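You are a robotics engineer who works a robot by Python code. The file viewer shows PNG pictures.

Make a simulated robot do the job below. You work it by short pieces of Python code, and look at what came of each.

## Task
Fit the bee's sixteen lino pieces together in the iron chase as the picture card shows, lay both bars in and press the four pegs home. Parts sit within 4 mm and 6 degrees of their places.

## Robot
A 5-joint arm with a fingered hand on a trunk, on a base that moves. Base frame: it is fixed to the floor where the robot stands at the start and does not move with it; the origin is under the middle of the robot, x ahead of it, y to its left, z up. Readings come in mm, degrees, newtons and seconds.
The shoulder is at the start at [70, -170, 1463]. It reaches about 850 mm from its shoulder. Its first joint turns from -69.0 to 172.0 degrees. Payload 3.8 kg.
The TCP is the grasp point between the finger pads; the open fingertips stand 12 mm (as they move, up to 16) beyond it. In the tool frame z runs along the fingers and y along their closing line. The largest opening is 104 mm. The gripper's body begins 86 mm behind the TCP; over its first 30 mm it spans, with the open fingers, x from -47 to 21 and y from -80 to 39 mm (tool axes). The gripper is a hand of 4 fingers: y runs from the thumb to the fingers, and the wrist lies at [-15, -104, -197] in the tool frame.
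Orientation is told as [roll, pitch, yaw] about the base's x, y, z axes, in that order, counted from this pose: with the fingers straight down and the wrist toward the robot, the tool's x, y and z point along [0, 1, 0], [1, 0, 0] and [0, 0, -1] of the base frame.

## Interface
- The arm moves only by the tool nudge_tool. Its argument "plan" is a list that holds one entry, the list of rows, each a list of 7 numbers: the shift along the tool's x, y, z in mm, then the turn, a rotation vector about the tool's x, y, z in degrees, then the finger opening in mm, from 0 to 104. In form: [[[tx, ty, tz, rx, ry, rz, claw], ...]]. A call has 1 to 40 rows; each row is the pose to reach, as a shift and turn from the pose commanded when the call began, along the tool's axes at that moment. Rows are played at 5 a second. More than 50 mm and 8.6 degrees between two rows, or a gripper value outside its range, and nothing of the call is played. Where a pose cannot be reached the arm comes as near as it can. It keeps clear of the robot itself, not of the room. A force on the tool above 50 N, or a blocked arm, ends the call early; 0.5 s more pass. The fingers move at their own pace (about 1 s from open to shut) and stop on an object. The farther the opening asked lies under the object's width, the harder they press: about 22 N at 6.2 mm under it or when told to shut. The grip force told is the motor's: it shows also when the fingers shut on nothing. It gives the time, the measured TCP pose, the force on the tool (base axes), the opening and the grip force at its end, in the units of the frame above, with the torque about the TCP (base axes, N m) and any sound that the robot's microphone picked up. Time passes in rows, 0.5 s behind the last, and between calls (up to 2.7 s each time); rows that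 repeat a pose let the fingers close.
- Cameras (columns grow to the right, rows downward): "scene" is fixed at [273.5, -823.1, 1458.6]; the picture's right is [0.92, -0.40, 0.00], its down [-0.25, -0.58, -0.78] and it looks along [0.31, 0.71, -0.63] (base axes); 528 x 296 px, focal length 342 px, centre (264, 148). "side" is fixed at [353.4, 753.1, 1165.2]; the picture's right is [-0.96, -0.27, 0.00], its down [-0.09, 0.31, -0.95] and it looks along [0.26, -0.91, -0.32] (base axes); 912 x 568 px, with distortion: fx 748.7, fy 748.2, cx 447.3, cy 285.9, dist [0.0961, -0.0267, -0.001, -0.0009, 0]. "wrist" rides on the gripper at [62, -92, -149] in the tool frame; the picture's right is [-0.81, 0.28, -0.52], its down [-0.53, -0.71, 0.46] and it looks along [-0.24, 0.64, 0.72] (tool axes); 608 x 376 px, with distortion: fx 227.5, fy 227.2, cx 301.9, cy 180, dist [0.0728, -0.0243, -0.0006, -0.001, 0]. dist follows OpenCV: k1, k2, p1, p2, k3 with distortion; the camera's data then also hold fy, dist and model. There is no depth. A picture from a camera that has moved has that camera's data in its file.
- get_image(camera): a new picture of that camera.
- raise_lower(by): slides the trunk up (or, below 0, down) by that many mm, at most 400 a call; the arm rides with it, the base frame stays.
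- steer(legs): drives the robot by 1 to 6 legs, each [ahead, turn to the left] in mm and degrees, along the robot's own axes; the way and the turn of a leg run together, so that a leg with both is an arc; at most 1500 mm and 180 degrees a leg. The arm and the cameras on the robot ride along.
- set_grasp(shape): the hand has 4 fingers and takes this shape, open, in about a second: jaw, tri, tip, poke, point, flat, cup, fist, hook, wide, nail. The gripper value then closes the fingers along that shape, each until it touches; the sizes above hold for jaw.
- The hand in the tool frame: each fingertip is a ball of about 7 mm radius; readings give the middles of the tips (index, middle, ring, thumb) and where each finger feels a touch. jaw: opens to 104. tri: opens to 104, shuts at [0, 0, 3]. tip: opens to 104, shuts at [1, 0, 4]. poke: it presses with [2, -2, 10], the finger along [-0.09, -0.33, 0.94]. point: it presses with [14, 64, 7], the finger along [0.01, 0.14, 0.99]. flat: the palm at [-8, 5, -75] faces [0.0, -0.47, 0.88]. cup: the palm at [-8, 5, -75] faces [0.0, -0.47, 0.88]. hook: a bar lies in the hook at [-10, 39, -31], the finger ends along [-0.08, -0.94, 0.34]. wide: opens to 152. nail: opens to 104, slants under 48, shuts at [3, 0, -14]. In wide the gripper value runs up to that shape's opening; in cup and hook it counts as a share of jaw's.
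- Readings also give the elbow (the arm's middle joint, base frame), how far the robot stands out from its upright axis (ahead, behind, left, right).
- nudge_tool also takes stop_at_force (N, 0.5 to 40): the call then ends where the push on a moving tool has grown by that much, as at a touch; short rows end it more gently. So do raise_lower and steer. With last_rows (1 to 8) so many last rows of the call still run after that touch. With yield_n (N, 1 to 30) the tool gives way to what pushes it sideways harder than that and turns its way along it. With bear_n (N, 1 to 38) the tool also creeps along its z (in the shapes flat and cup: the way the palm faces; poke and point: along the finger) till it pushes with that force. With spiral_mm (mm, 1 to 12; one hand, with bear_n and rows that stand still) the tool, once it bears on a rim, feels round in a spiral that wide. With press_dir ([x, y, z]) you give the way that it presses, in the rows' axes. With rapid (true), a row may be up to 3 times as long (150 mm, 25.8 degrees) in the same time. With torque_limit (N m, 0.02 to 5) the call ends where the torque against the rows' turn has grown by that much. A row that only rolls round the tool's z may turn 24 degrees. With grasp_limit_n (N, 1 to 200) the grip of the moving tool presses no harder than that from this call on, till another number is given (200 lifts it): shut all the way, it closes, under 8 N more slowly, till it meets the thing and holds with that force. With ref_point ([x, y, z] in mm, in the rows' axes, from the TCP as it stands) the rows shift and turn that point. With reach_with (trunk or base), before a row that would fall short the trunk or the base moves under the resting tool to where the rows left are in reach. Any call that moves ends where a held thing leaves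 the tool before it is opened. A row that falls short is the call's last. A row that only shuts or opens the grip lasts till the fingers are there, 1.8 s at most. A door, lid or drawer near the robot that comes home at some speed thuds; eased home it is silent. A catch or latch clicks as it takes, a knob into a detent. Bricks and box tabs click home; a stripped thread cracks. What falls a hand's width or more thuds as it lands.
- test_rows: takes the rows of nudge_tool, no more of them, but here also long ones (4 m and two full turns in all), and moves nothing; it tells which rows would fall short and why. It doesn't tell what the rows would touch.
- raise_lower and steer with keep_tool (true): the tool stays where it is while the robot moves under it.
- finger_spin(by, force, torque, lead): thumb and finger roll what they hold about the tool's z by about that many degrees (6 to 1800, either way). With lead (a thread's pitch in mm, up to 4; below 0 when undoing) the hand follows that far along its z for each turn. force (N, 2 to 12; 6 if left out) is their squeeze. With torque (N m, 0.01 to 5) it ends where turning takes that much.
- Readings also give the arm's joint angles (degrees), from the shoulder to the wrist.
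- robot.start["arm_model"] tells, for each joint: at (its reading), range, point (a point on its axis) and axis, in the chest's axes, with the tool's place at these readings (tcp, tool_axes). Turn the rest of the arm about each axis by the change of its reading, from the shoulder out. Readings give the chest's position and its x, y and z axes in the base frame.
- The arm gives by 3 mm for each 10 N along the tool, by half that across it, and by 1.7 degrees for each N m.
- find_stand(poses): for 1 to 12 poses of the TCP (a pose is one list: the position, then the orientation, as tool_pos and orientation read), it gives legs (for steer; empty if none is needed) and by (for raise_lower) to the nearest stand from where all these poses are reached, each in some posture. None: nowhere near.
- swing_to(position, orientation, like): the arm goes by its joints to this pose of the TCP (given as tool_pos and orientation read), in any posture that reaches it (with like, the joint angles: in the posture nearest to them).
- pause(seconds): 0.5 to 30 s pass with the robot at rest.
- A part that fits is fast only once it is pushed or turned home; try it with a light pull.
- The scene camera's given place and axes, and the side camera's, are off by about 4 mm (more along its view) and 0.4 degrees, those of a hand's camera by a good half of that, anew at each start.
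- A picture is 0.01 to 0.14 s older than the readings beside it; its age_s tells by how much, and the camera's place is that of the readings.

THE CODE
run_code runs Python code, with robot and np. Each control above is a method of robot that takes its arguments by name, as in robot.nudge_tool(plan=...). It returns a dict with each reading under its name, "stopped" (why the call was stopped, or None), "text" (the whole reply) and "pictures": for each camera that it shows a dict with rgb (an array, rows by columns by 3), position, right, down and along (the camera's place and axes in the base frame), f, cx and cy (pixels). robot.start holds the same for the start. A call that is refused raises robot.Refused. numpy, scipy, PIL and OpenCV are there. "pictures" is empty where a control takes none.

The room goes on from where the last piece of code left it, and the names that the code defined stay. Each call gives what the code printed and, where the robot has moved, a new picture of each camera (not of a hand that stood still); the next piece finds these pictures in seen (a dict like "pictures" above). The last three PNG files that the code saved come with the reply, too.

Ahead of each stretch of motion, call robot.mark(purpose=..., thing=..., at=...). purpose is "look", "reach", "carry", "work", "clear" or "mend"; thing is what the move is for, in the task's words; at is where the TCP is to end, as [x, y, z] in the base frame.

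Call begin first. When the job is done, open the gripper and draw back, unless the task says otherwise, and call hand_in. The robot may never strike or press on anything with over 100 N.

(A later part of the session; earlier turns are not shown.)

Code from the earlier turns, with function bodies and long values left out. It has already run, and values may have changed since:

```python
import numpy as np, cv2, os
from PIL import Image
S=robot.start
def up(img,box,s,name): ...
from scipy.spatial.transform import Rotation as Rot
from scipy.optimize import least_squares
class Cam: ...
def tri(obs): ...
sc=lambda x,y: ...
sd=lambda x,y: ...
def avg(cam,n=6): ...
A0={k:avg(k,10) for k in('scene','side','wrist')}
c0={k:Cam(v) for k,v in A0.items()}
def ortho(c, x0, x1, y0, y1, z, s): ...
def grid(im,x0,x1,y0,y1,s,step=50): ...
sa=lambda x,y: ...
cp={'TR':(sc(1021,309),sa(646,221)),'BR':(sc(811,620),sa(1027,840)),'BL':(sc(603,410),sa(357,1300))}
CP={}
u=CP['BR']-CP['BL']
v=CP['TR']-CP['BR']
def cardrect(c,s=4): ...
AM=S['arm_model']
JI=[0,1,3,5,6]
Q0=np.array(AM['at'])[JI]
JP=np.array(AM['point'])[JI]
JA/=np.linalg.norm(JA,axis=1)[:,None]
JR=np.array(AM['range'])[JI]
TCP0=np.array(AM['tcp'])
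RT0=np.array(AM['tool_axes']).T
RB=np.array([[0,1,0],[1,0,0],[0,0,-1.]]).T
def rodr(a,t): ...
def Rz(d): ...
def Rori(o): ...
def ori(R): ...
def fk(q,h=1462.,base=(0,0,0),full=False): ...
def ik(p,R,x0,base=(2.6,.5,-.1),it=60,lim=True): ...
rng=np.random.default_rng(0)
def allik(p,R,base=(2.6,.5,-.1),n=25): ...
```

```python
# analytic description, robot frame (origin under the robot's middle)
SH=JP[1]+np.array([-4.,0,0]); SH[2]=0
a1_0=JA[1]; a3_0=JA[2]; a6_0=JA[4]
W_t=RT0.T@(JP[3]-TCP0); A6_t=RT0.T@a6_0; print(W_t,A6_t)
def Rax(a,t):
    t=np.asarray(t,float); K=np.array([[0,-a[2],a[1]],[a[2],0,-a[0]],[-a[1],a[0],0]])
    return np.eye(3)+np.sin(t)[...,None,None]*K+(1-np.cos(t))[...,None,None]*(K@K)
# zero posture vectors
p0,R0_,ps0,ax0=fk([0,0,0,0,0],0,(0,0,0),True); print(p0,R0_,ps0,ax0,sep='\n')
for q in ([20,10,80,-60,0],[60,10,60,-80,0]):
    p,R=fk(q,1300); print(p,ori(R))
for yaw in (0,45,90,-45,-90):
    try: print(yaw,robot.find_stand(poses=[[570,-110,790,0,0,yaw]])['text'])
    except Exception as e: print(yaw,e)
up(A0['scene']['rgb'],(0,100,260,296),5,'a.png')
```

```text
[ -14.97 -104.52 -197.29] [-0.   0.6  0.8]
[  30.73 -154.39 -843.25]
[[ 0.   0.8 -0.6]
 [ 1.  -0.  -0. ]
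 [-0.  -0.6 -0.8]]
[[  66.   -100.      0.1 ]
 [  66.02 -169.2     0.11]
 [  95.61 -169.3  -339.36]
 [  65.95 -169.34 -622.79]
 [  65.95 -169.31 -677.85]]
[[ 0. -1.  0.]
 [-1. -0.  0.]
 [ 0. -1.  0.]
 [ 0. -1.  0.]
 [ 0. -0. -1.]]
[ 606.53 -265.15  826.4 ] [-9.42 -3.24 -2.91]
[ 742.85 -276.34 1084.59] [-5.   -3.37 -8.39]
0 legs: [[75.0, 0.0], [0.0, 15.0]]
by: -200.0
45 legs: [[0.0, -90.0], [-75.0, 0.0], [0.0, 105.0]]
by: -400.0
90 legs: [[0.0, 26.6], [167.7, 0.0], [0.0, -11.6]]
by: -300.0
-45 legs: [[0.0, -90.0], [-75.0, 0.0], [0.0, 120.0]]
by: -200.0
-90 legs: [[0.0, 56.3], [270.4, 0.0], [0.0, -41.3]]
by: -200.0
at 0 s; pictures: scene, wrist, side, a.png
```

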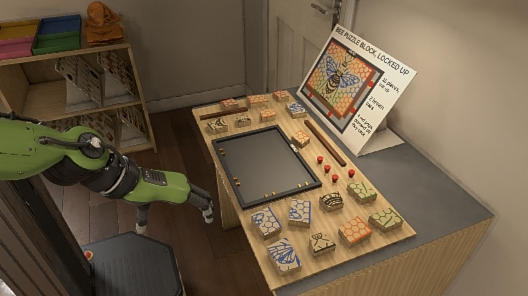

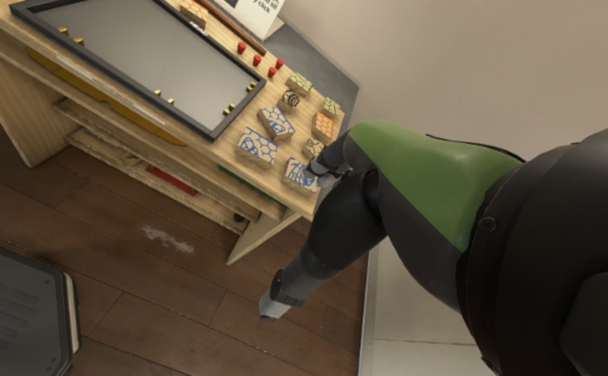

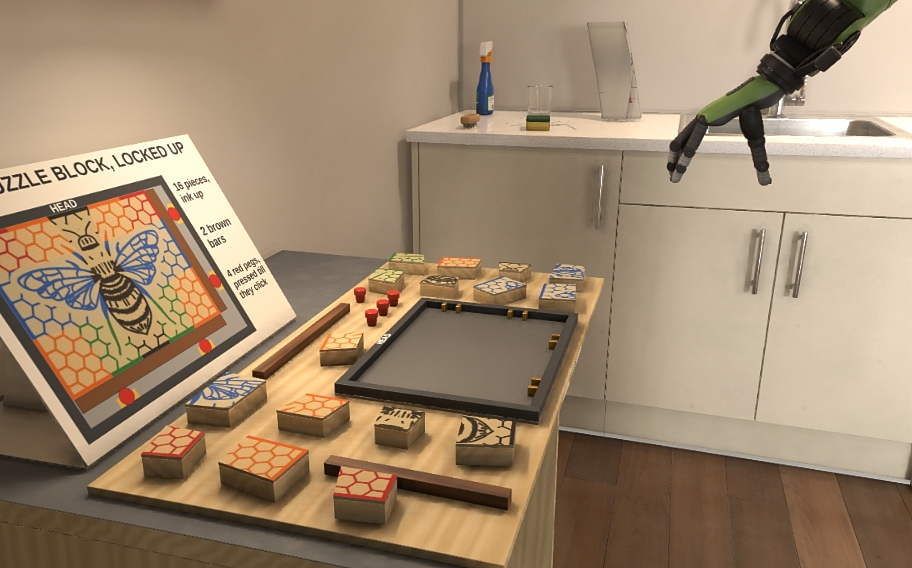

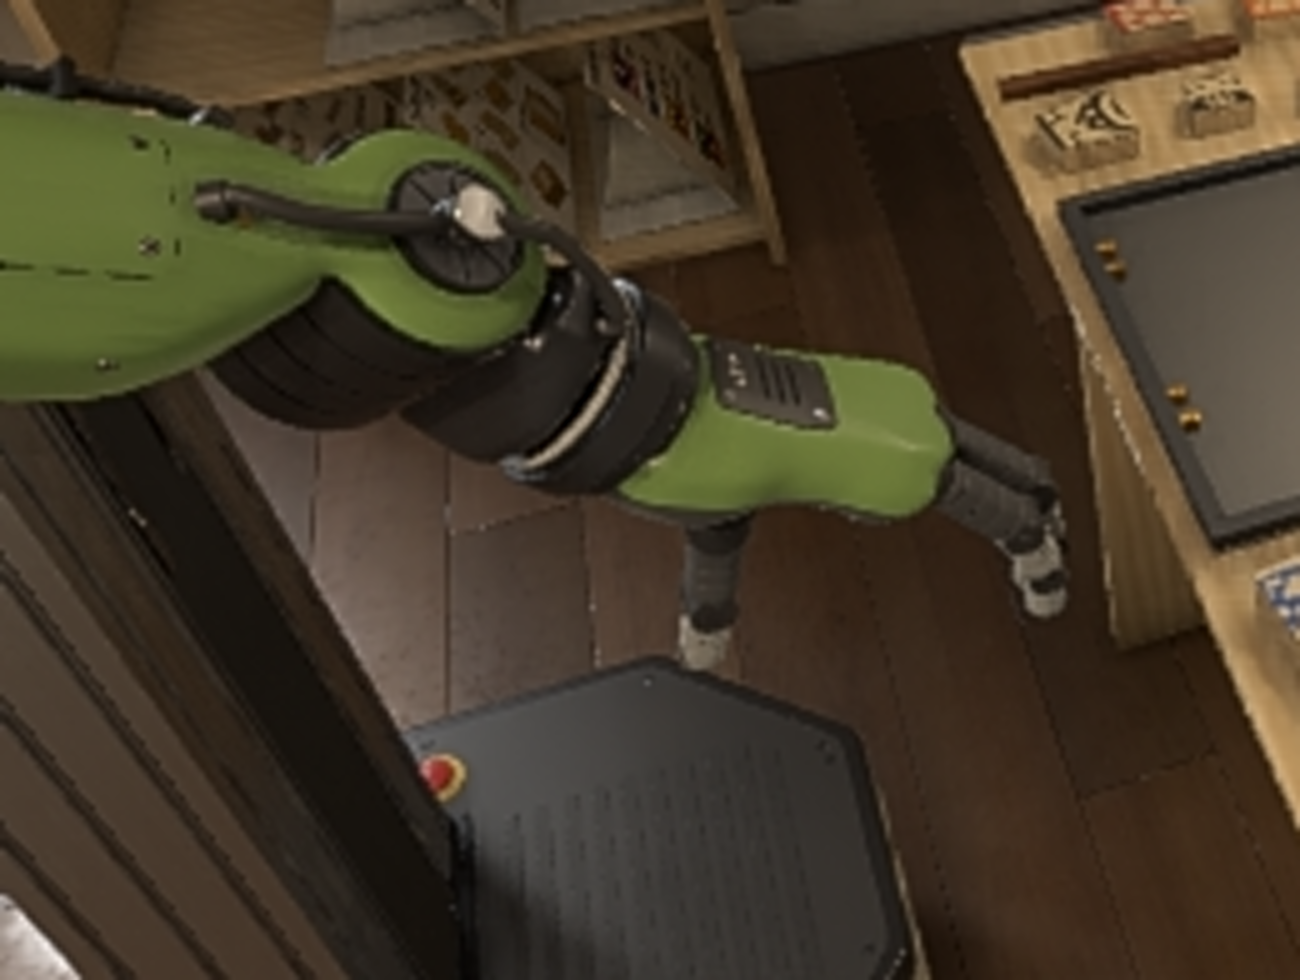

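```python
s5=lambda x,y:((x+.5)/5-.5,(y+.5)/5-.5+100)
for z in (200,250,300):
    print(z,[c0['scene'].onz(s5(*p),z)[:2].round() for p in((660,657),(857,730),(908,930),(410,735))],[c0['wrist'].onz(p,z)[:2].round() for p in((0,249),(62,271),(74,350),(60,375))])
print('floor',[c0['scene'].onz(s5(*p),0)[:2].round() for p in((1120,648),(780,265),(590,272))],[c0['wrist'].onz(p,0)[:2].round() for p in((31,168),(226,265),(360,375))])
L_E=np.array([29.6,0,-339.45]); L_F=np.array([-29.66,0,-283.43])
def fkv(q):
    q=np.radians(q); ny=np.array([0,-1.,0])
    R1=Rax(ny,q[...,0])@Rax(np.array([-1.,0,0]),q[...,1]); E=SH+R1@L_E
    R3=R1@Rax(ny,q[...,2]); W=E+R3@L_F
    R6=R3@Rax(ny,q[...,3])@Rax(np.array([0,0,-1.]),q[...,4]); Rt=R6@R0_
    return W-Rt@W_t,Rt,E,W
print(fkv(Q0)[0],fk(Q0,0)[0])
def family(R,q0,q3):
    """all postures with tool rotation R (robot frame) for arrays q0,q3"""
    a6=R@A6_t; ny=np.array([0,-1.,0]); Ra=Rax(ny,np.radians(q0)); b=np.einsum('...ji,j->...i',Ra,a6)
    q1=np.degrees(np.arctan2(-b[...,1],-b[...,2]))
    q1=(q1+23)%180-23
    R1=Ra@Rax(np.array([-1.,0,0]),np.radians(q1)); c=np.einsum('...ji,j->...i',R1,a6)
    q5=(np.degrees(np.arctan2(c[...,0],-c[...,2]))-q3+180)%360-180
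    R5=R1@Rax(ny,np.radians(q3+q5)); M=np.swapaxes(R5,-1,-2)@R@R0_.T
    q6=-np.degrees(np.arctan2(M[...,1,0],M[...,0,0]))
    q=np.stack(np.broadcast_arrays(q0,q1,q3,q5,q6),-1)
    return q
q=family(Rori([0,0,0]),np.array(-53.5),np.array(113.)); print(q,ori(fkv(q)[1]))
import matplotlib; matplotlib.use('Agg'); import matplotlib.pyplot as plt
```

```text
200 [array([105., 288.]), array([252., 141.]), array([251., -58.]), array([-103.,  289.])] [array([243.,  50.]), array([249., -92.]), array([ 113., -240.]), array([  65., -249.])]
250 [array([111., 244.]), array([253., 103.]), array([252., -88.]), array([-88., 244.])] [array([240.,  29.]), array([ 246., -104.]), array([ 117., -245.]), array([  72., -253.])]
300 [array([118., 200.]), array([253.,  65.]), array([ 253., -119.]), array([-73., 200.])] [array([237.,   9.]), array([ 242., -117.]), array([ 121., -250.]), array([  78., -257.])]
floor [array([521., 286.]), array([ 301., 1061.]), array([  67., 1146.])] [array([507., 277.]), array([ 493., -510.]), array([  327., -1339.])]
[ 273.73 -388.04 -496.73] [ 273.7 -388.1 -496.6]
[-53.5  -0.  113.  -22.5  -0. ] [-0.01 -0.   -0.01]
Traceback (most recent call last):
  File "code7", line 26, in <module>
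    import matplotlib; matplotlib.use('Agg'); import matplotlib.pyplot as plt
    ^^^^^^^^^^^^^^^^^
ModuleNotFoundError: No module named 'matplotlib'
at 0 s; pictures: none, as the robot has not moved
```

```python
def okq(q,m=0): return np.all((q>=JR[:,0]+m)&(q<=JR[:,1]-m),-1)
g0,g3=np.meshgrid(np.arange(-66,170,.4),np.arange(2,144,.6),indexing='ij')
tiles=[]
for yaw in range(-180,180,15):
    q=family(Rori([0,0,yaw]),g0,g3); p,Rt,E,W=fkv(q)
    h=790-p[...,2]; ok=okq(q,2)&(h<1487)&(h>547)&(E[...,2]+h>900)
    im=np.full((300,280,3),255,np.uint8)
    pp=p[ok]; hh=h[ok]
    col=cv2.applyColorMap(np.clip((hh-800)/700*255,0,255).astype(np.uint8)[:,None],cv2.COLORMAP_JET)[:,0,::-1] if len(hh) else np.zeros((0,3))
    r=((900-pp[:,0])/5).astype(int); c=((500-pp[:,1])/5).astype(int); m=(r>=0)&(r<300)&(c>=0)&(c<280)
    o=np.argsort(hh[m]); im[r[m][o],c[m][o]]=col[m][o]
    cv2.circle(im,(100,180),54,(0,0,0),1); cv2.circle(im,(134,166),3,(0,0,0),-1); cv2.circle(im,(100,180),100,(160,160,160),1)
    cv2.putText(im,str(yaw),(5,20),0,.7,(0,0,0),2); cv2.rectangle(im,(0,0),(279,299),(0,0,0),1); tiles.append(im)
Image.fromarray(np.vstack([np.hstack(tiles[i*6:i*6+6]) for i in range(4)])).save('a.png')
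```

```text
at 0 s; pictures: a.png
```

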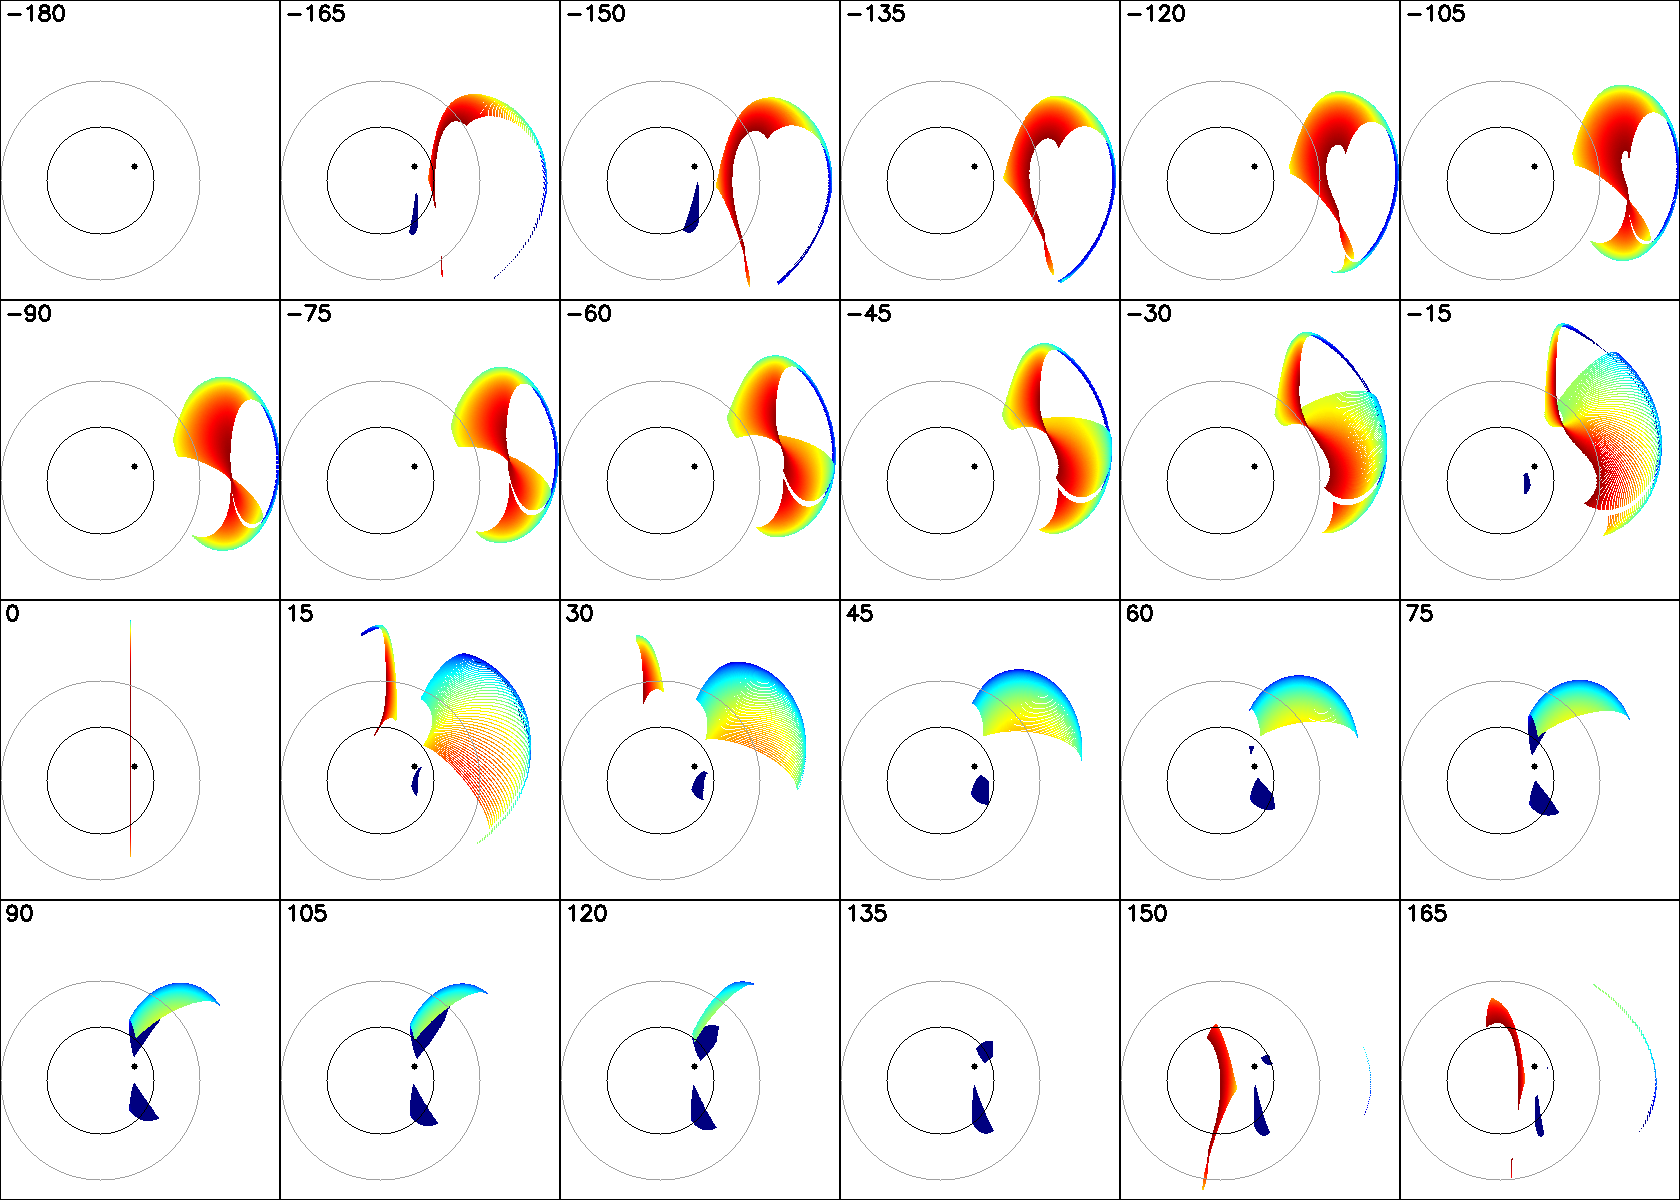

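```python
import time
from scipy.ndimage import map_coordinates, gaussian_filter
cr=cardrect(c0['side']).astype(float)
def edgefit(img,p,q,w=8,n=30):
    p=np.array(p,float);q=np.array(q,float); d=(q-p)/np.linalg.norm(q-p); nn=np.array([-d[1],d[0]]); out=[]
    ts=np.arange(-w,w+.01,.25)
    for s in np.linspace(0,1,n):
        c=p+(q-p)*s; X=c+ts[:,None]*nn
        v=np.mean([[map_coordinates(img[...,k],[X[:,1]+o*d[1],X[:,0]+o*d[0]],order=1) for k in range(3)] for o in(-4,-2,0,2,4)],0)
        g=np.linalg.norm(np.gradient(v,axis=1),axis=0); g=np.maximum(g-.5*g.max(),0); out.append(c+nn*(g@ts)/g.sum())
    out=np.array(out); vx,vy,x,y=cv2.fitLine(out.astype(np.float32),cv2.DIST_HUBER,0,.01,.01).ravel()
    return np.cross([x,y,1],[x+vx,y+vy,1])
def isect(a,b): c=np.cross(a,b); return c[:2]/c[2]
oT=edgefit(cr,(310,33),(1240,42)); oR=edgefit(cr,(1263,60),(1265,970)); oB=edgefit(cr,(60,984),(1240,990)); oL=edgefit(cr,(42,420),(42,970))
oc=np.array([isect(oT,oL),isect(oT,oR),isect(oB,oR),isect(oB,oL)]); print(oc)
Hc=cv2.getPerspectiveTransform(oc.astype(np.float32),np.float32([[-12,-12],[294,-12],[294,224],[-12,224]]))
def hp(H,p): p=np.asarray(p,float); v=np.concatenate([p,np.ones(p.shape[:-1]+(1,))],-1)@H.T; return v[...,:2]/v[...,2:]
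for n,(p,q) in dict(inT=((280,82),(470,84)),inT2=((720,86),(1070,89)),inL=((89,320),(89,920)),inR=((1217,330),(1219,580)),inB=((400,938),(790,940)),picR=((1086,110),(1088,790)),picB=((110,806),(1070,811)),barR=((1152,310),(1153,600)),barB=((380,871),(800,873))).items():
    l=edgefit(cr,p,q); f=lambda p:np.array(p)-l[:2]*(l@[p[0],p[1],1])/(l[:2]@l[:2]); print(n,hp(Hc,f(p)),hp(Hc,f(q)))
def cardtex(s,u0=-14,u1=296,v0=-14,v1=226):
    U=np.stack(np.meshgrid((np.arange(int((u1-u0)*s))+.5)/s+u0,(np.arange(int((v1-v0)*s))+.5)/s+v0),-1)
    px=hp(np.linalg.inv(Hc),U)
    eu=(CP['BR']-CP['BL']); eu/=np.linalg.norm(eu); ev=(CP['BR']-CP['TR']); H=np.linalg.norm(ev); ev/=H; O=CP['BL']-ev*H
    X=O+((px[...,:1]+.5)/4-10)*eu+((px[...,1:]+.5)/4-10)*ev
    uv=c0['side'].proj(X).astype(np.float32)
    return cv2.remap(c0['side'].img,uv[...,0],uv[...,1],cv2.INTER_LANCZOS4),uv[...,0]>2
T6,m6=cardtex(6,0,250,0,180)
lab=cv2.cvtColor(T6,cv2.COLOR_RGB2LAB).astype(float)
e=lab.copy(); e[...,0]=np.clip((lab[...,0]-150)*2.5+100,0,255); e[...,1]=np.clip((lab[...,1]-137)*6+128,0,255); e[...,2]=np.clip((lab[...,2]-163)*6+128,0,255)
Image.fromarray(cv2.cvtColor(e.astype(np.uint8),cv2.COLOR_LAB2RGB)).save('a.png'); Image.fromarray(T6).save('b.png')
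```

```text
[[  40.25   28.04]
 [1260.54   42.  ]
 [1263.08  990.4 ]
 [  40.27  984.43]]
inT [47.72 -0.06] [95.17 -0.15]
inT2 [157.81  -0.11] [245.86  -0.39]
inL [-0.34 60.04] [ -0.02 208.07]
inR [282.29  59.88] [282.3  122.09]
inB [ 77.5  212.06] [175.02 212.07]
picR [250.11   5.43] [250.19 174.48]
picB [  5.32 179.73] [245.44 179.74]
barR [266.26  55.05] [266.32 127.18]
barB [ 72.52 195.88] [177.55 195.9 ]
at 0 s; pictures: a.png, b.png
```

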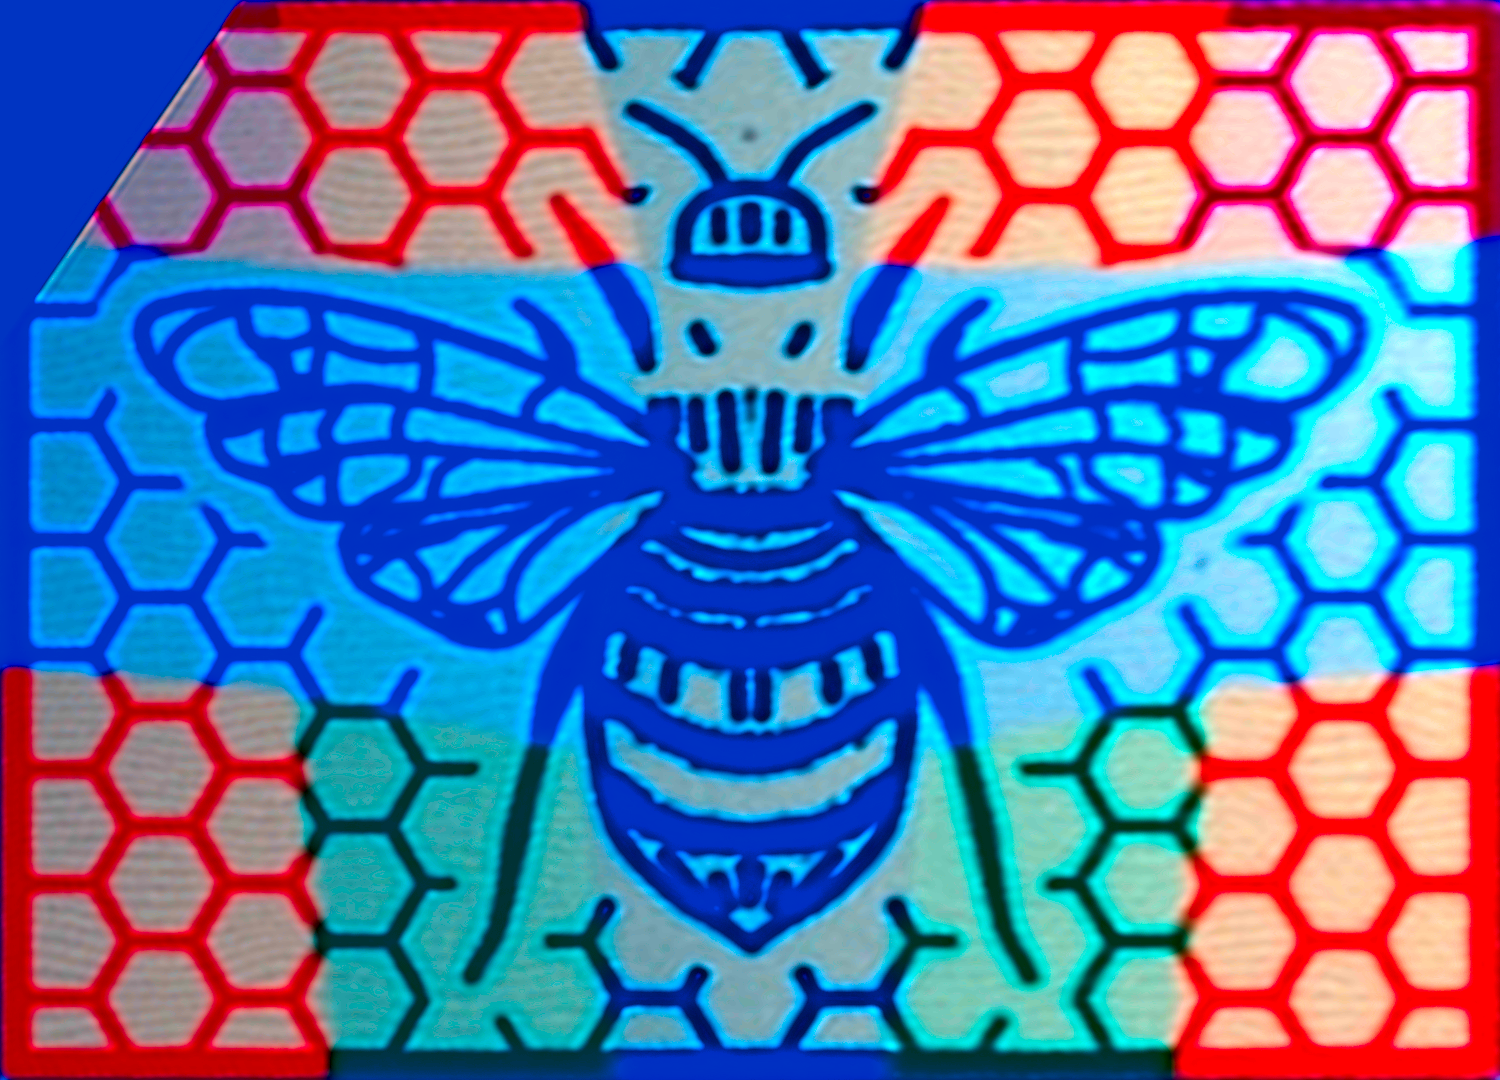

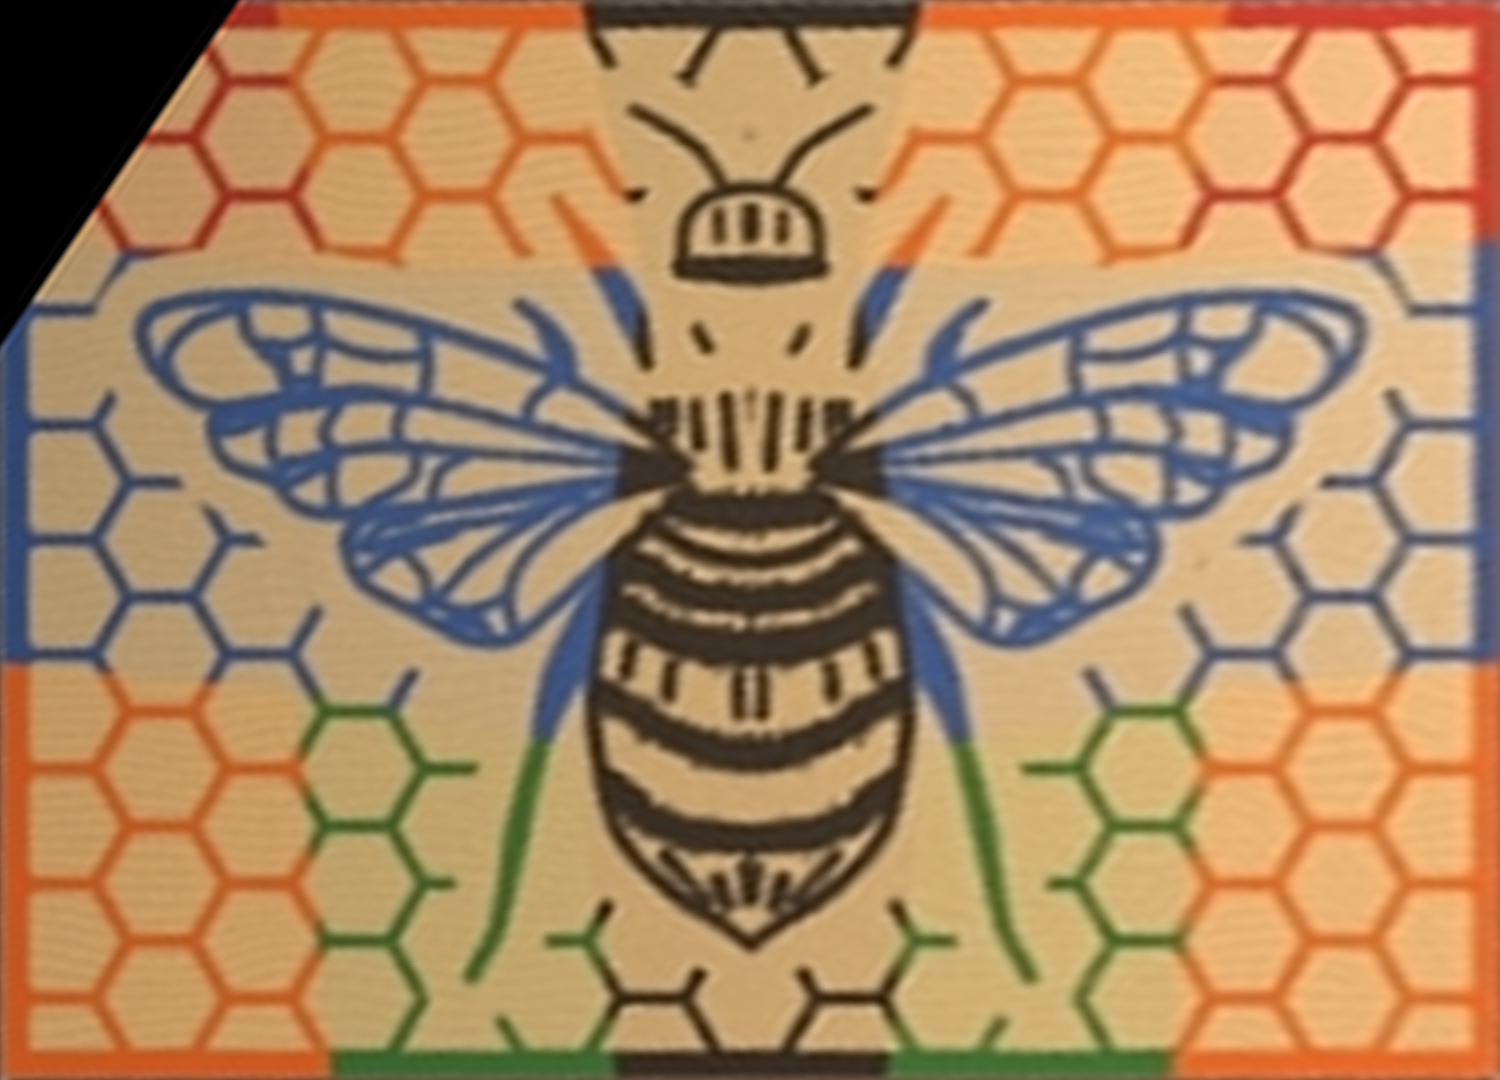

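```python
# reference print: right half mirrored where the left is out of view; both halves averaged
T4,m4=cardtex(4,0,250,0,180); T4=T4.astype(np.float32); m4=cv2.erode(m4.astype(np.uint8),np.ones((15,15),np.uint8))>0
wl=m4[...,None].astype(np.float32); TEX=(T4*wl+T4[:,::-1]*wl[:,::-1])/(wl+wl[:,::-1])
V=dict(a0=(0,0),a1=(46,0),a2=(97,0),b0=(0,40),b1=(50,43),b2=(108,45),m=(102.5,85),c0=(0,111),c1=(49.5,115),c2=(96,126),d0=(0,180),d1=(55,180),d2=(103,180))
def mkpolys():
    g=lambda s:np.array([V[k] if k[-1]!="'" else (250-V[k[:-1]][0],V[k[:-1]][1]) for k in s.split()],float)
    mir=lambda P:np.array([[250-P[i,0],P[i,1]] for i in(1,0,3,2)])
    D={'redL':g('a0 a1 b1 b0'),'otL':g('a1 a2 b2 b1'),'head':g("a2 a2' b2' b2"),'boL':g('b0 b1 c1 c0'),'wingL':g('b1 b2 c2 c1'),'thorax':g("b2 b2' m' m"),'abd':g("m m' c2' c2"),'obL':g('c0 c1 d1 d0'),'grL':g('c1 c2 d2 d1'),'tail':g("c2 c2' d2' d2")}
    for k in list(D):
        if k[-1]=='L': D[k[:-1]+'R']=mir(D[k])
    return D
PG=mkpolys()
CEN={k:np.round(P.mean(0)) for k,P in PG.items()}
def p2w(k,pose,uv,z):
    """card point(s) of piece k -> world; pose=(x,y,theta) of its centre, theta=0: card up = +x"""
    d=np.asarray(uv,float)-CEN[k]; a=-d[...,1]; b=-d[...,0]; t=np.radians(pose[2])
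    return np.stack([pose[0]+a*np.cos(t)-b*np.sin(t),pose[1]+a*np.sin(t)+b*np.cos(t),np.full(a.shape,z)],-1)
def inpoly(P,U,m):
    d=np.full(U.shape[:-1],1e9)
    for i in range(len(P)):
        e=P[(i+1)%len(P)]-P[i]; e=e/np.linalg.norm(e); d=np.minimum(d,(U[...,1]-P[i,1])*e[0]-(U[...,0]-P[i,0])*e[1])
    return d>m
def samples(k,m=2.,st=.75):
    P=PG[k]; U=np.stack(np.meshgrid(np.arange(P[:,0].min(),P[:,0].max(),st),np.arange(P[:,1].min(),P[:,1].max(),st)),-1); return U[inpoly(P,U,m)]
def bil(img,uv):
    return np.stack([map_coordinates(img[...,c],[uv[...,1],uv[...,0]],order=1,mode='nearest') for c in range(img.shape[-1])],-1)
def reftex(k,cam,pose,z,U,sig=.62):
    # blur the print as the camera sees it
    c=CEN[k]; J=np.array([cam.proj(p2w(k,pose,c+d,z))-cam.proj(p2w(k,pose,c,z)) for d in((1,0),(0,1))]).T
    Ji=np.linalg.inv(J); C=Ji@Ji.T*sig**2*16; w,v=np.linalg.eigh(C); w=np.maximum(w-2.5**2,.3); C=v@np.diag(w)@v.T
    n=int(3*np.sqrt(w.max()))+1; g=np.stack(np.meshgrid(np.arange(-n,n+1),np.arange(-n,n+1)),-1); K=np.exp(-.5*np.einsum('...i,ij,...j',g,np.linalg.inv(C),g)); K/=K.sum()
    return bil(cv2.filter2D(TEX,-1,K.astype(np.float32)),U*4-.5)
def nz(a): a=a-a.mean(0); return a/np.sqrt((a*a).sum()+1e-9)
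def fitpiece(k,cam,pose,z,search=0,ths=(0,),m=2.):
    U=samples(k,m); img=cam.img.astype(np.float32); best=(-2,None)
    for dth in ths:
        p1=np.array(pose,float)+[0,0,dth]; ref=nz(reftex(k,cam,p1,z,U)[::3])
        for dx in np.arange(-search,search+.1,2):
            for dy in np.arange(-search,search+.1,2):
                p=p1+[dx,dy,0]; s=(nz(bil(img,cam.proj(p2w(k,p,U[::3],z))))*ref).sum()
                if s>best[0]: best=(s,p)
    ref=nz(reftex(k,cam,best[1],z,U))
    f=lambda d:(nz(bil(img,cam.proj(p2w(k,best[1]+d-100,U,z))))-ref).ravel()
    r=least_squares(f,np.full(3,100.),diff_step=1e-3)
    return best[1]+r.x-100,1-r.cost
cand=[('side',(779,208),['redL','redR'],[-4+90,-4+180]),('side',(578,228),['redL','redR'],[90,180]),('side',(790,100),['wingL','wingR'],[90,-90]),('side',(685,211),['obL','obR'],[90,0]),('side',(683,107),['otL','otR'],[-90,-90]),('side',(722,-62),['otL','otR'],[12,12]),('side',(588,110),['thorax'],[95]),('side',(495,112),['tail'],[5]),
('scene',(770,-337),['grL','grR'],[90,90]),('scene',(768,-441),['grL','grR'],[185,185]),('scene',(678,-336),['abd'],[-90]),('scene',(676,-438),['obL','obR'],[185,95]),('scene',(582,-335),['boL','boR'],[-120,60]),('scene',(582,-437),['head'],[-90]),('scene',(490,-331),['boL','boR'],[-88,92]),('scene',(488,-436),['wingL','wingR'],[90,-90])]
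POSE={}
for cn,xy,ks,th in cand:
    res=[(k,)+fitpiece(k,c0[cn],(*xy,t),791,4,(-8,-4,0,4,8)) for k,t in zip(ks,th)]
    print(xy,[(k,p.round(1),round(s,2)) for k,p,s in res]); b=max(res,key=lambda r:r[2]); POSE[b[0]]=(cn,b[1])
print(len(POSE))
```

```text
(779, 208) [('redL', array([781. , 213.4,  99.4]), np.float32(0.38)), ('redR', array([778.9, 209.4, 186.3]), np.float32(0.92))]
(578, 228) [('redL', array([577.1, 228.3,  94.8]), np.float32(0.93)), ('redR', array([573.7, 226.2, 183.1]), np.float32(0.34))]
(790, 100) [('wingL', array([790.6,  95.6, 107.4]), np.float32(0.3)), ('wingR', array([788.5,  99.5, -97.4]), np.float32(0.95))]
(685, 211) [('obL', array([683.1, 212.1, 112.2]), np.float32(0.36)), ('obR', array([685.4, 210.3,  -7.9]), np.float32(0.98))]
(683, 107) [('otL', array([683.6, 106.1, -93.4]), np.float32(0.6)), ('otR', array([682.2, 106.2, -93.5]), np.float32(0.96))]
(722, -62) [('otL', array([725.2, -62.1,  12.2]), np.float32(0.95)), ('otR', array([725.9, -64. ,  12.5]), np.float32(0.61))]
(588, 110) [('thorax', array([588.9, 107.7,  88.3]), np.float32(0.99))]
(495, 112) [('tail', array([493.8, 110.2,   7.6]), np.float32(0.99))]
(770, -337) [('grL', array([ 772. , -337.6,   88.9]), np.float32(0.95)), ('grR', array([ 773.1, -338.7,   86.9]), np.float32(0.56))]
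(768, -441) [('grL', array([ 770.3, -441.2,  187.5]), np.float32(0.4)), ('grR', array([ 769.8, -440.8,  186.7]), np.float32(0.95))]
(678, -336) [('abd', array([ 678.3, -333. ,  -93.1]), np.float32(0.9))]
(676, -438) [('obL', array([ 675.8, -438.4,  186.7]), np.float32(0.95)), ('obR', array([ 680.5, -433.7,   85.6]), np.float32(0.36))]
(582, -335) [('boL', array([ 583.8, -335.2, -120.5]), np.float32(0.9)), ('boR', array([ 587.1, -330.3,   63.2]), np.float32(0.4))]
(582, -437) [('head', array([ 582.2, -436.9,  -90.6]), np.float32(0.96))]
(490, -331) [('boL', array([ 492.6, -335.1,  -90. ]), np.float32(0.29)), ('boR', array([ 492. , -329.8,   92.8]), np.float32(0.91))]
(488, -436) [('wingL', array([ 488.2, -433.9,   97. ]), np.float32(0.93)), ('wingR', array([ 481.8, -431.4,  -90.6]), np.float32(0.22))]
16
at 0 s; pictures: none, as the robot has not moved
```

```python
def piecetile(k,cam,pose,z,s=5,half=(36,46)):
    c=CEN[k]; U=np.stack(np.meshgrid(c[0]-half[0]+(np.arange(2*half[0]*s)+.5)/s,c[1]-half[1]+(np.arange(2*half[1]*s)+.5)/s),-1)
    uv=cam.proj(p2w(k,pose,U,z)).astype(np.float32); im=cv2.remap(cam.img,uv[...,0],uv[...,1],cv2.INTER_CUBIC)
    P=((PG[k]-c+half)*s-.5)
    cv2.polylines(im,[np.round(P*16).astype(np.int32)],True,(0,255,255),1,cv2.LINE_AA,4); cv2.putText(im,k,(4,18),0,.6,(255,255,255),2); return im
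for n,cn in(('a','side'),('b','scene')):
    t=[piecetile(k,c0[cn],p,791) for k,(c,p) in POSE.items() if c==cn]
    Image.fromarray(np.vstack([np.hstack(t[:4]),np.hstack(t[4:])])).save(n+'.png')
```

```text
at 0 s; pictures: a.png, b.png
```

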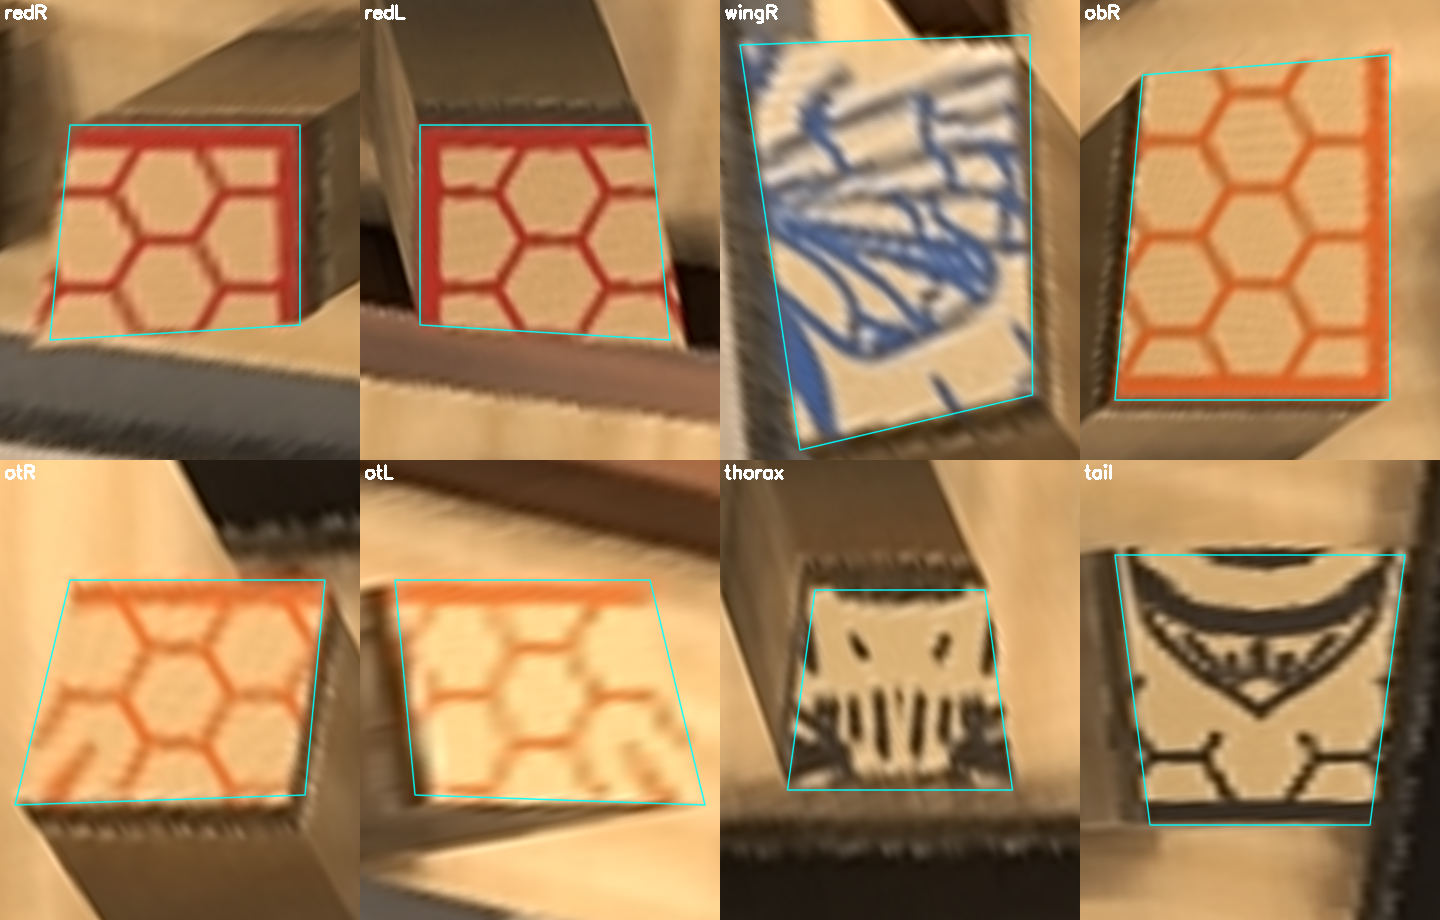

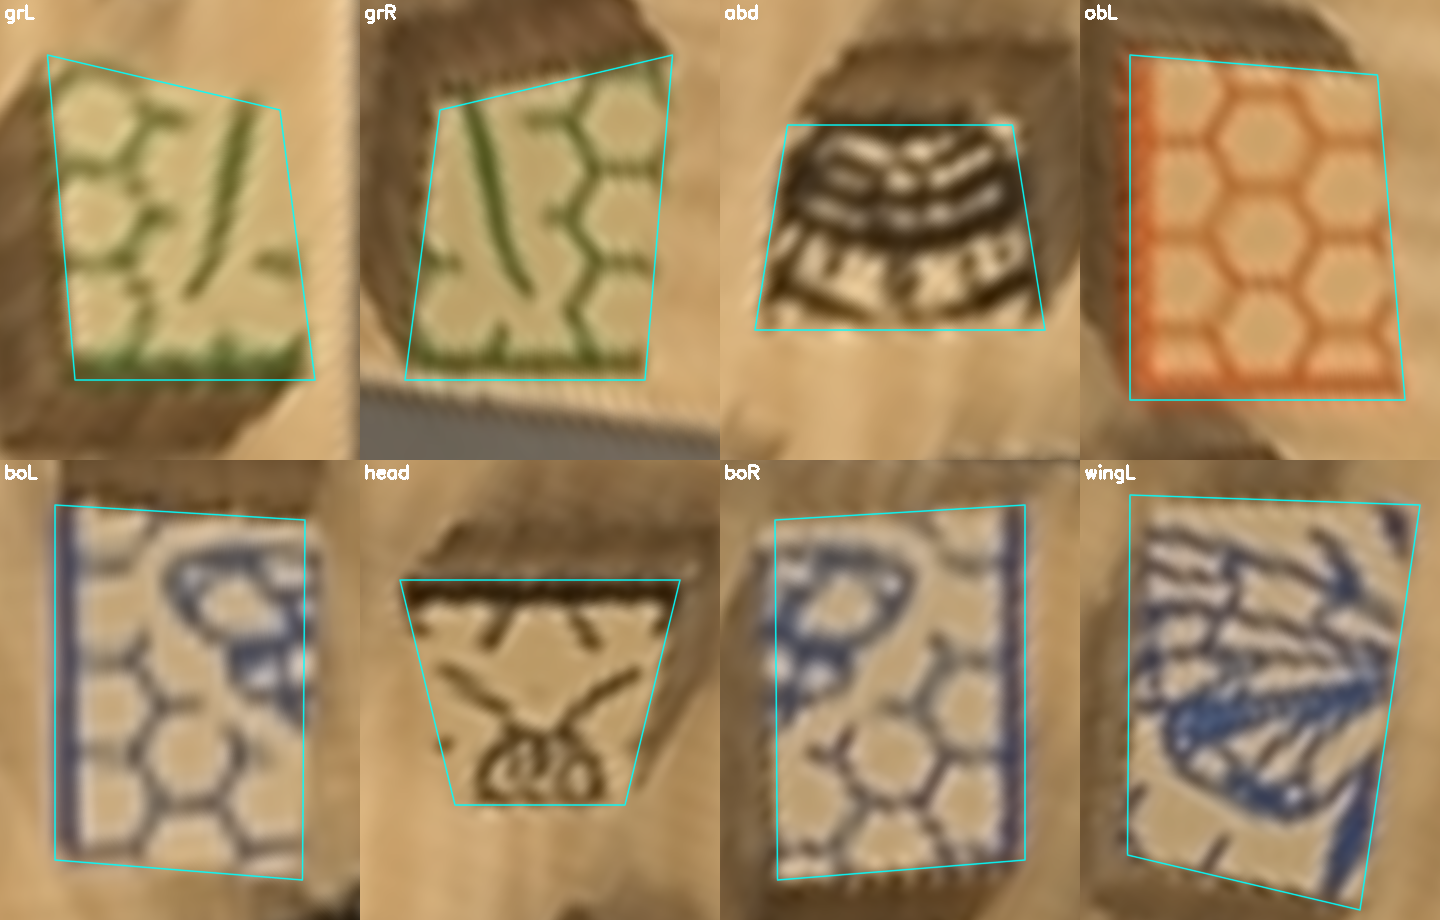

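```python
V.update(b1=(53.5,43.7),c2=(97,125.3),m=(102.7,84)); PG=mkpolys()
def trow(rows):
    r=robot.test_rows(plan=[rows]); return r
r=trow([[0,0,10*i,0,0,0,100] for i in range(1,13)]); print(r)
print(trow([[0,0,-10*i,0,0,0,100] for i in range(1,13)])['text'])
print(trow([[0,20*i,0,0,0,0,100] for i in range(1,13)])['text'])
print(trow([[20*i,0,0,0,0,0,100] for i in range(1,13)])['text'])
print(trow([[0,0,0,0,0,4*i,100] for i in range(1,13)])['text'])
print(trow([[0,0,0,0,0,-4*i,100] for i in range(1,13)])['text'])
p,R=fk(Q0,1462,(2.6,.5,-.1)); x0=np.r_[Q0,1462]
for nm,d in(('x',[20,0,0]),('y',[0,20,0])):
    x=x0
    for i in range(1,13):
        x,e=ik(p+np.array(d)*i,R,x,lim=False); print(nm,i,x.round(0),round(e,1))
for sg in(-1,1):
    x=x0
    for i in range(1,13):
        x,e=ik(p,Rz(sg*4*i)@R,x,lim=False); print('yaw',sg*4*i,x.round(0),round(e,1))
```

```text
{'stopped': None, 'text': "would fall short: row 1, 2, 3, 4, 5, 6, 7, 8, 9, 10, 11, 12 (row 1: the arm can't take that pose from this posture; short by 8.0 mm and 0.0 degrees; no clear posture reaches the last pose from here; it does with the tool turned by [-15.0, 0.0, 0.0] degrees about the base axes; with reach_with the robot looks for a place from which the rows are in reach)\nfingertips at the last pose, as now bent (base frame): [[336.0, -382.0, 843.0], [337.0, -399.0, 842.0], [337.0, -416.0, 846.0], [219.0, -388.0, 844.0]]", 'would fall short': "row 1, 2, 3, 4, 5, 6, 7, 8, 9, 10, 11, 12 (row 1: the arm can't take that pose from this posture; short by 8.0 mm and 0.0 degrees; no clear posture reaches the last pose from here; it does with the tool turned by [-15.0, 0.0, 0.0] degrees about the base axes; with reach_with the robot looks for a place from which the rows are in reach)", 'fingertips at the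 last pose, as now bent (base frame)': [[336.0, -382.0, 843.0], [337.0, -399.0, 842.0], [337.0, -416.0, 846.0], [219.0, -388.0, 844.0]], 'pictures': {}}
would fall short: row 1, 2, 3, 4, 5, 6, 7, 8, 9, 10, 11, 12 (row 1: the arm can't take that pose from this posture; short by 9.0 mm and 0.0 degrees; no clear posture reaches the last pose from here; with reach_with the robot looks for a place from which the rows are in reach)
fingertips at the last pose, as now bent (base frame): [[336.0, -382.0, 1083.0], [337.0, -399.0, 1082.0], [337.0, -416.0, 1086.0], [219.0, -388.0, 1084.0]]
would fall short: row 1, 2, 3, 4, 5, 6, 7, 8, 9, 10, 11, 12 (row 1: the arm can't take that pose from this posture; short by 18.0 mm and 0.0 degrees; no clear posture reaches the last pose from here; with reach_with the robot looks for a place from which the rows are in reach)
fingertips at the last pose, as now bent (base frame): [[576.0, -382.0, 963.0], [577.0, -399.0, 962.0], [577.0, -416.0, 966.0], [459.0, -388.0, 964.0]]
would fall short: row 1, 2, 3, 4, 5, 6, 7, 8, 9, 10, 11, 12 (row 1: the arm can't take that pose from this posture; short by 11.0 mm and 0.0 degrees; no clear posture reaches the last pose from here; it does with the base -100.0 mm ahead and 0.0 to the left; with reach_with the robot looks for a place from which the rows are in reach)
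fingertips at the last pose, as now bent (base frame): [[336.0, -142.0, 963.0], [337.0, -159.0, 962.0], [337.0, -176.0, 966.0], [219.0, -148.0, 964.0]]
would fall short: row 10, 11, 12 (row 10: the arm can't take that pose from this posture; short by 2.0 mm and 4.0 degrees; no clear posture reaches the last pose from here; it does with the base -100.0 mm ahead and 0.0 to the left; with reach_with the robot looks for a place from which the rows are in reach)
fingertips at the last pose, as now bent (base frame): [[321.0, -427.0, 963.0], [309.0, -440.0, 962.0], [296.0, -451.0, 966.0], [238.0, -344.0, 964.0]]
would fall short: row 3, 4, 5, 6, 7, 8, 9, 10, 11, 12 (row 3: the arm can't take that pose from this posture; short by 2.0 mm and 4.0 degrees; no clear posture reaches the last pose from here; it does with the tool turned by [2.0, -30.0, 0.0] degrees about the base axes; with reach_with the robot looks for a place from which the rows are in reach)
fingertips at the last pose, as now bent (base frame): [[312.0, -341.0, 963.0], [325.0, -352.0, 962.0], [338.0, -363.0, 966.0], [238.0, -432.0, 964.0]]
x 1 [ -53.   73.  116.  -26.   73. 1443.] 0.0
x 2 [ -53.   79.  117.  -27.   79. 1425.] 0.0
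x 3 [ -53.   86.  118.  -28.   86. 1408.] 0.0
x 4 [ -53.   92.  118.  -28.   92. 1393.] 0.0
x 5 [ -53.   98.  117.  -27.   98. 1379.] 0.0
x 6 [ -53.  103.  116.  -26.  103. 1366.] 0.0
x 7 [ -53.  109.  115.  -25.  109. 1354.] 0.0
x 8 [ -53.  114.  113.  -23.  114. 1342.] 0.0
x 9 [ -53.  118.  111.  -21.  118. 1331.] 0.0
x 10 [ -53.  122.  109.  -19.  122. 1319.] 0.0
x 11 [ -53.  126.  106.  -16.  126. 1307.] 0.0
x 12 [ -53.  130.  103.  -13.  130. 1295.] 0.0
y 1 [ -53.   67.  118.  -28.   67. 1453.] 0.0
y 2 [ -53.   66.  123.  -33.   66. 1441.] 0.0
y 3 [ -53.   66.  128.  -38.   66. 1425.] 0.0
y 4 [ -53.   67.  133.  -43.   67. 1406.] 0.0
y 5 [ -53.   70.  140.  -50.   70. 1380.] 0.0
y 6 [ -53.   76.  147.  -57.   76. 1345.] 0.0
y 7 [ -53.   89.  156.  -66.   89. 1303.] 0.0
y 8 [ -53.  107.  163.  -73.  107. 1262.] 0.0
y 9 [ -53.  128.  168.  -78.  128. 1230.] 0.0
y 10 [ -53.  148.  172.  -82.  148. 1210.] 0.0
y 11 [ -53.  167.  173.  -83.  167. 1200.] 0.0
y 12 [ -53.  186.  174.  -84.  186. 1198.] 0.0
yaw -4 [ -52.   65.  114.  -27.   68. 1463.] 0.0
yaw -8 [ -51.   63.  115.  -31.   69. 1465.] 0.0
yaw -12 [ -50.   61.  116.  -34.   70. 1467.] 0.0
yaw -16 [ -48.   58.  116.  -37.   70. 1470.] 0.0
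yaw -20 [ -46.   54.  116.  -40.   69. 1476.] 0.0
yaw -24 [ -39.   41.  106.  -38.   59. 1525.] 0.0
yaw -28 [ -43.   47.  118.  -49.   68. 1473.] 32.4
yaw -32 [ -44.   51.  123.  -55.   75. 1449.] 26.7
yaw -36 [ -56.   79.  135.  -64.  109. 1383.] 12.4
yaw -40 [ -54.   76.  133.  -66.  108. 1395.] 0.0
yaw -44 [ -64.   95.  136.  -70.  133. 1380.] 0.0
yaw -48 [ -76.  114.  134.  -73.  159. 1395.] 0.0
yaw 4 [ -54.   69.  113.  -20.   66. 1461.] 0.0
yaw 8 [ -55.   71.  112.  -17.   65. 1459.] 0.0
yaw 12 [ -56.   73.  111.  -13.   64. 1458.] 0.0
yaw 16 [ -57.   75.  110.  -10.   62. 1456.] 0.0
yaw 20 [ -57.   77.  109.   -7.   61. 1454.] 0.0
yaw 24 [ -58.   79.  108.   -4.   59. 1452.] 0.0
yaw 28 [ -59.   81.  107.   -1.   58. 1450.] 0.0
yaw 32 [ -60.   83.  106.    3.   56. 1447.] 0.0
yaw 36 [ -60.   85.  105.    5.   55. 1445.] 0.0
yaw 40 [ -61.   87.  104.    8.   53. 1443.] 0.0
yaw 44 [ -62.   89.  103.   11.   51. 1440.] 0.0
yaw 48 [ -63.   91.  103.   14.   50. 1438.] 0.0
at 0 s; pictures: scene, wrist, side
```

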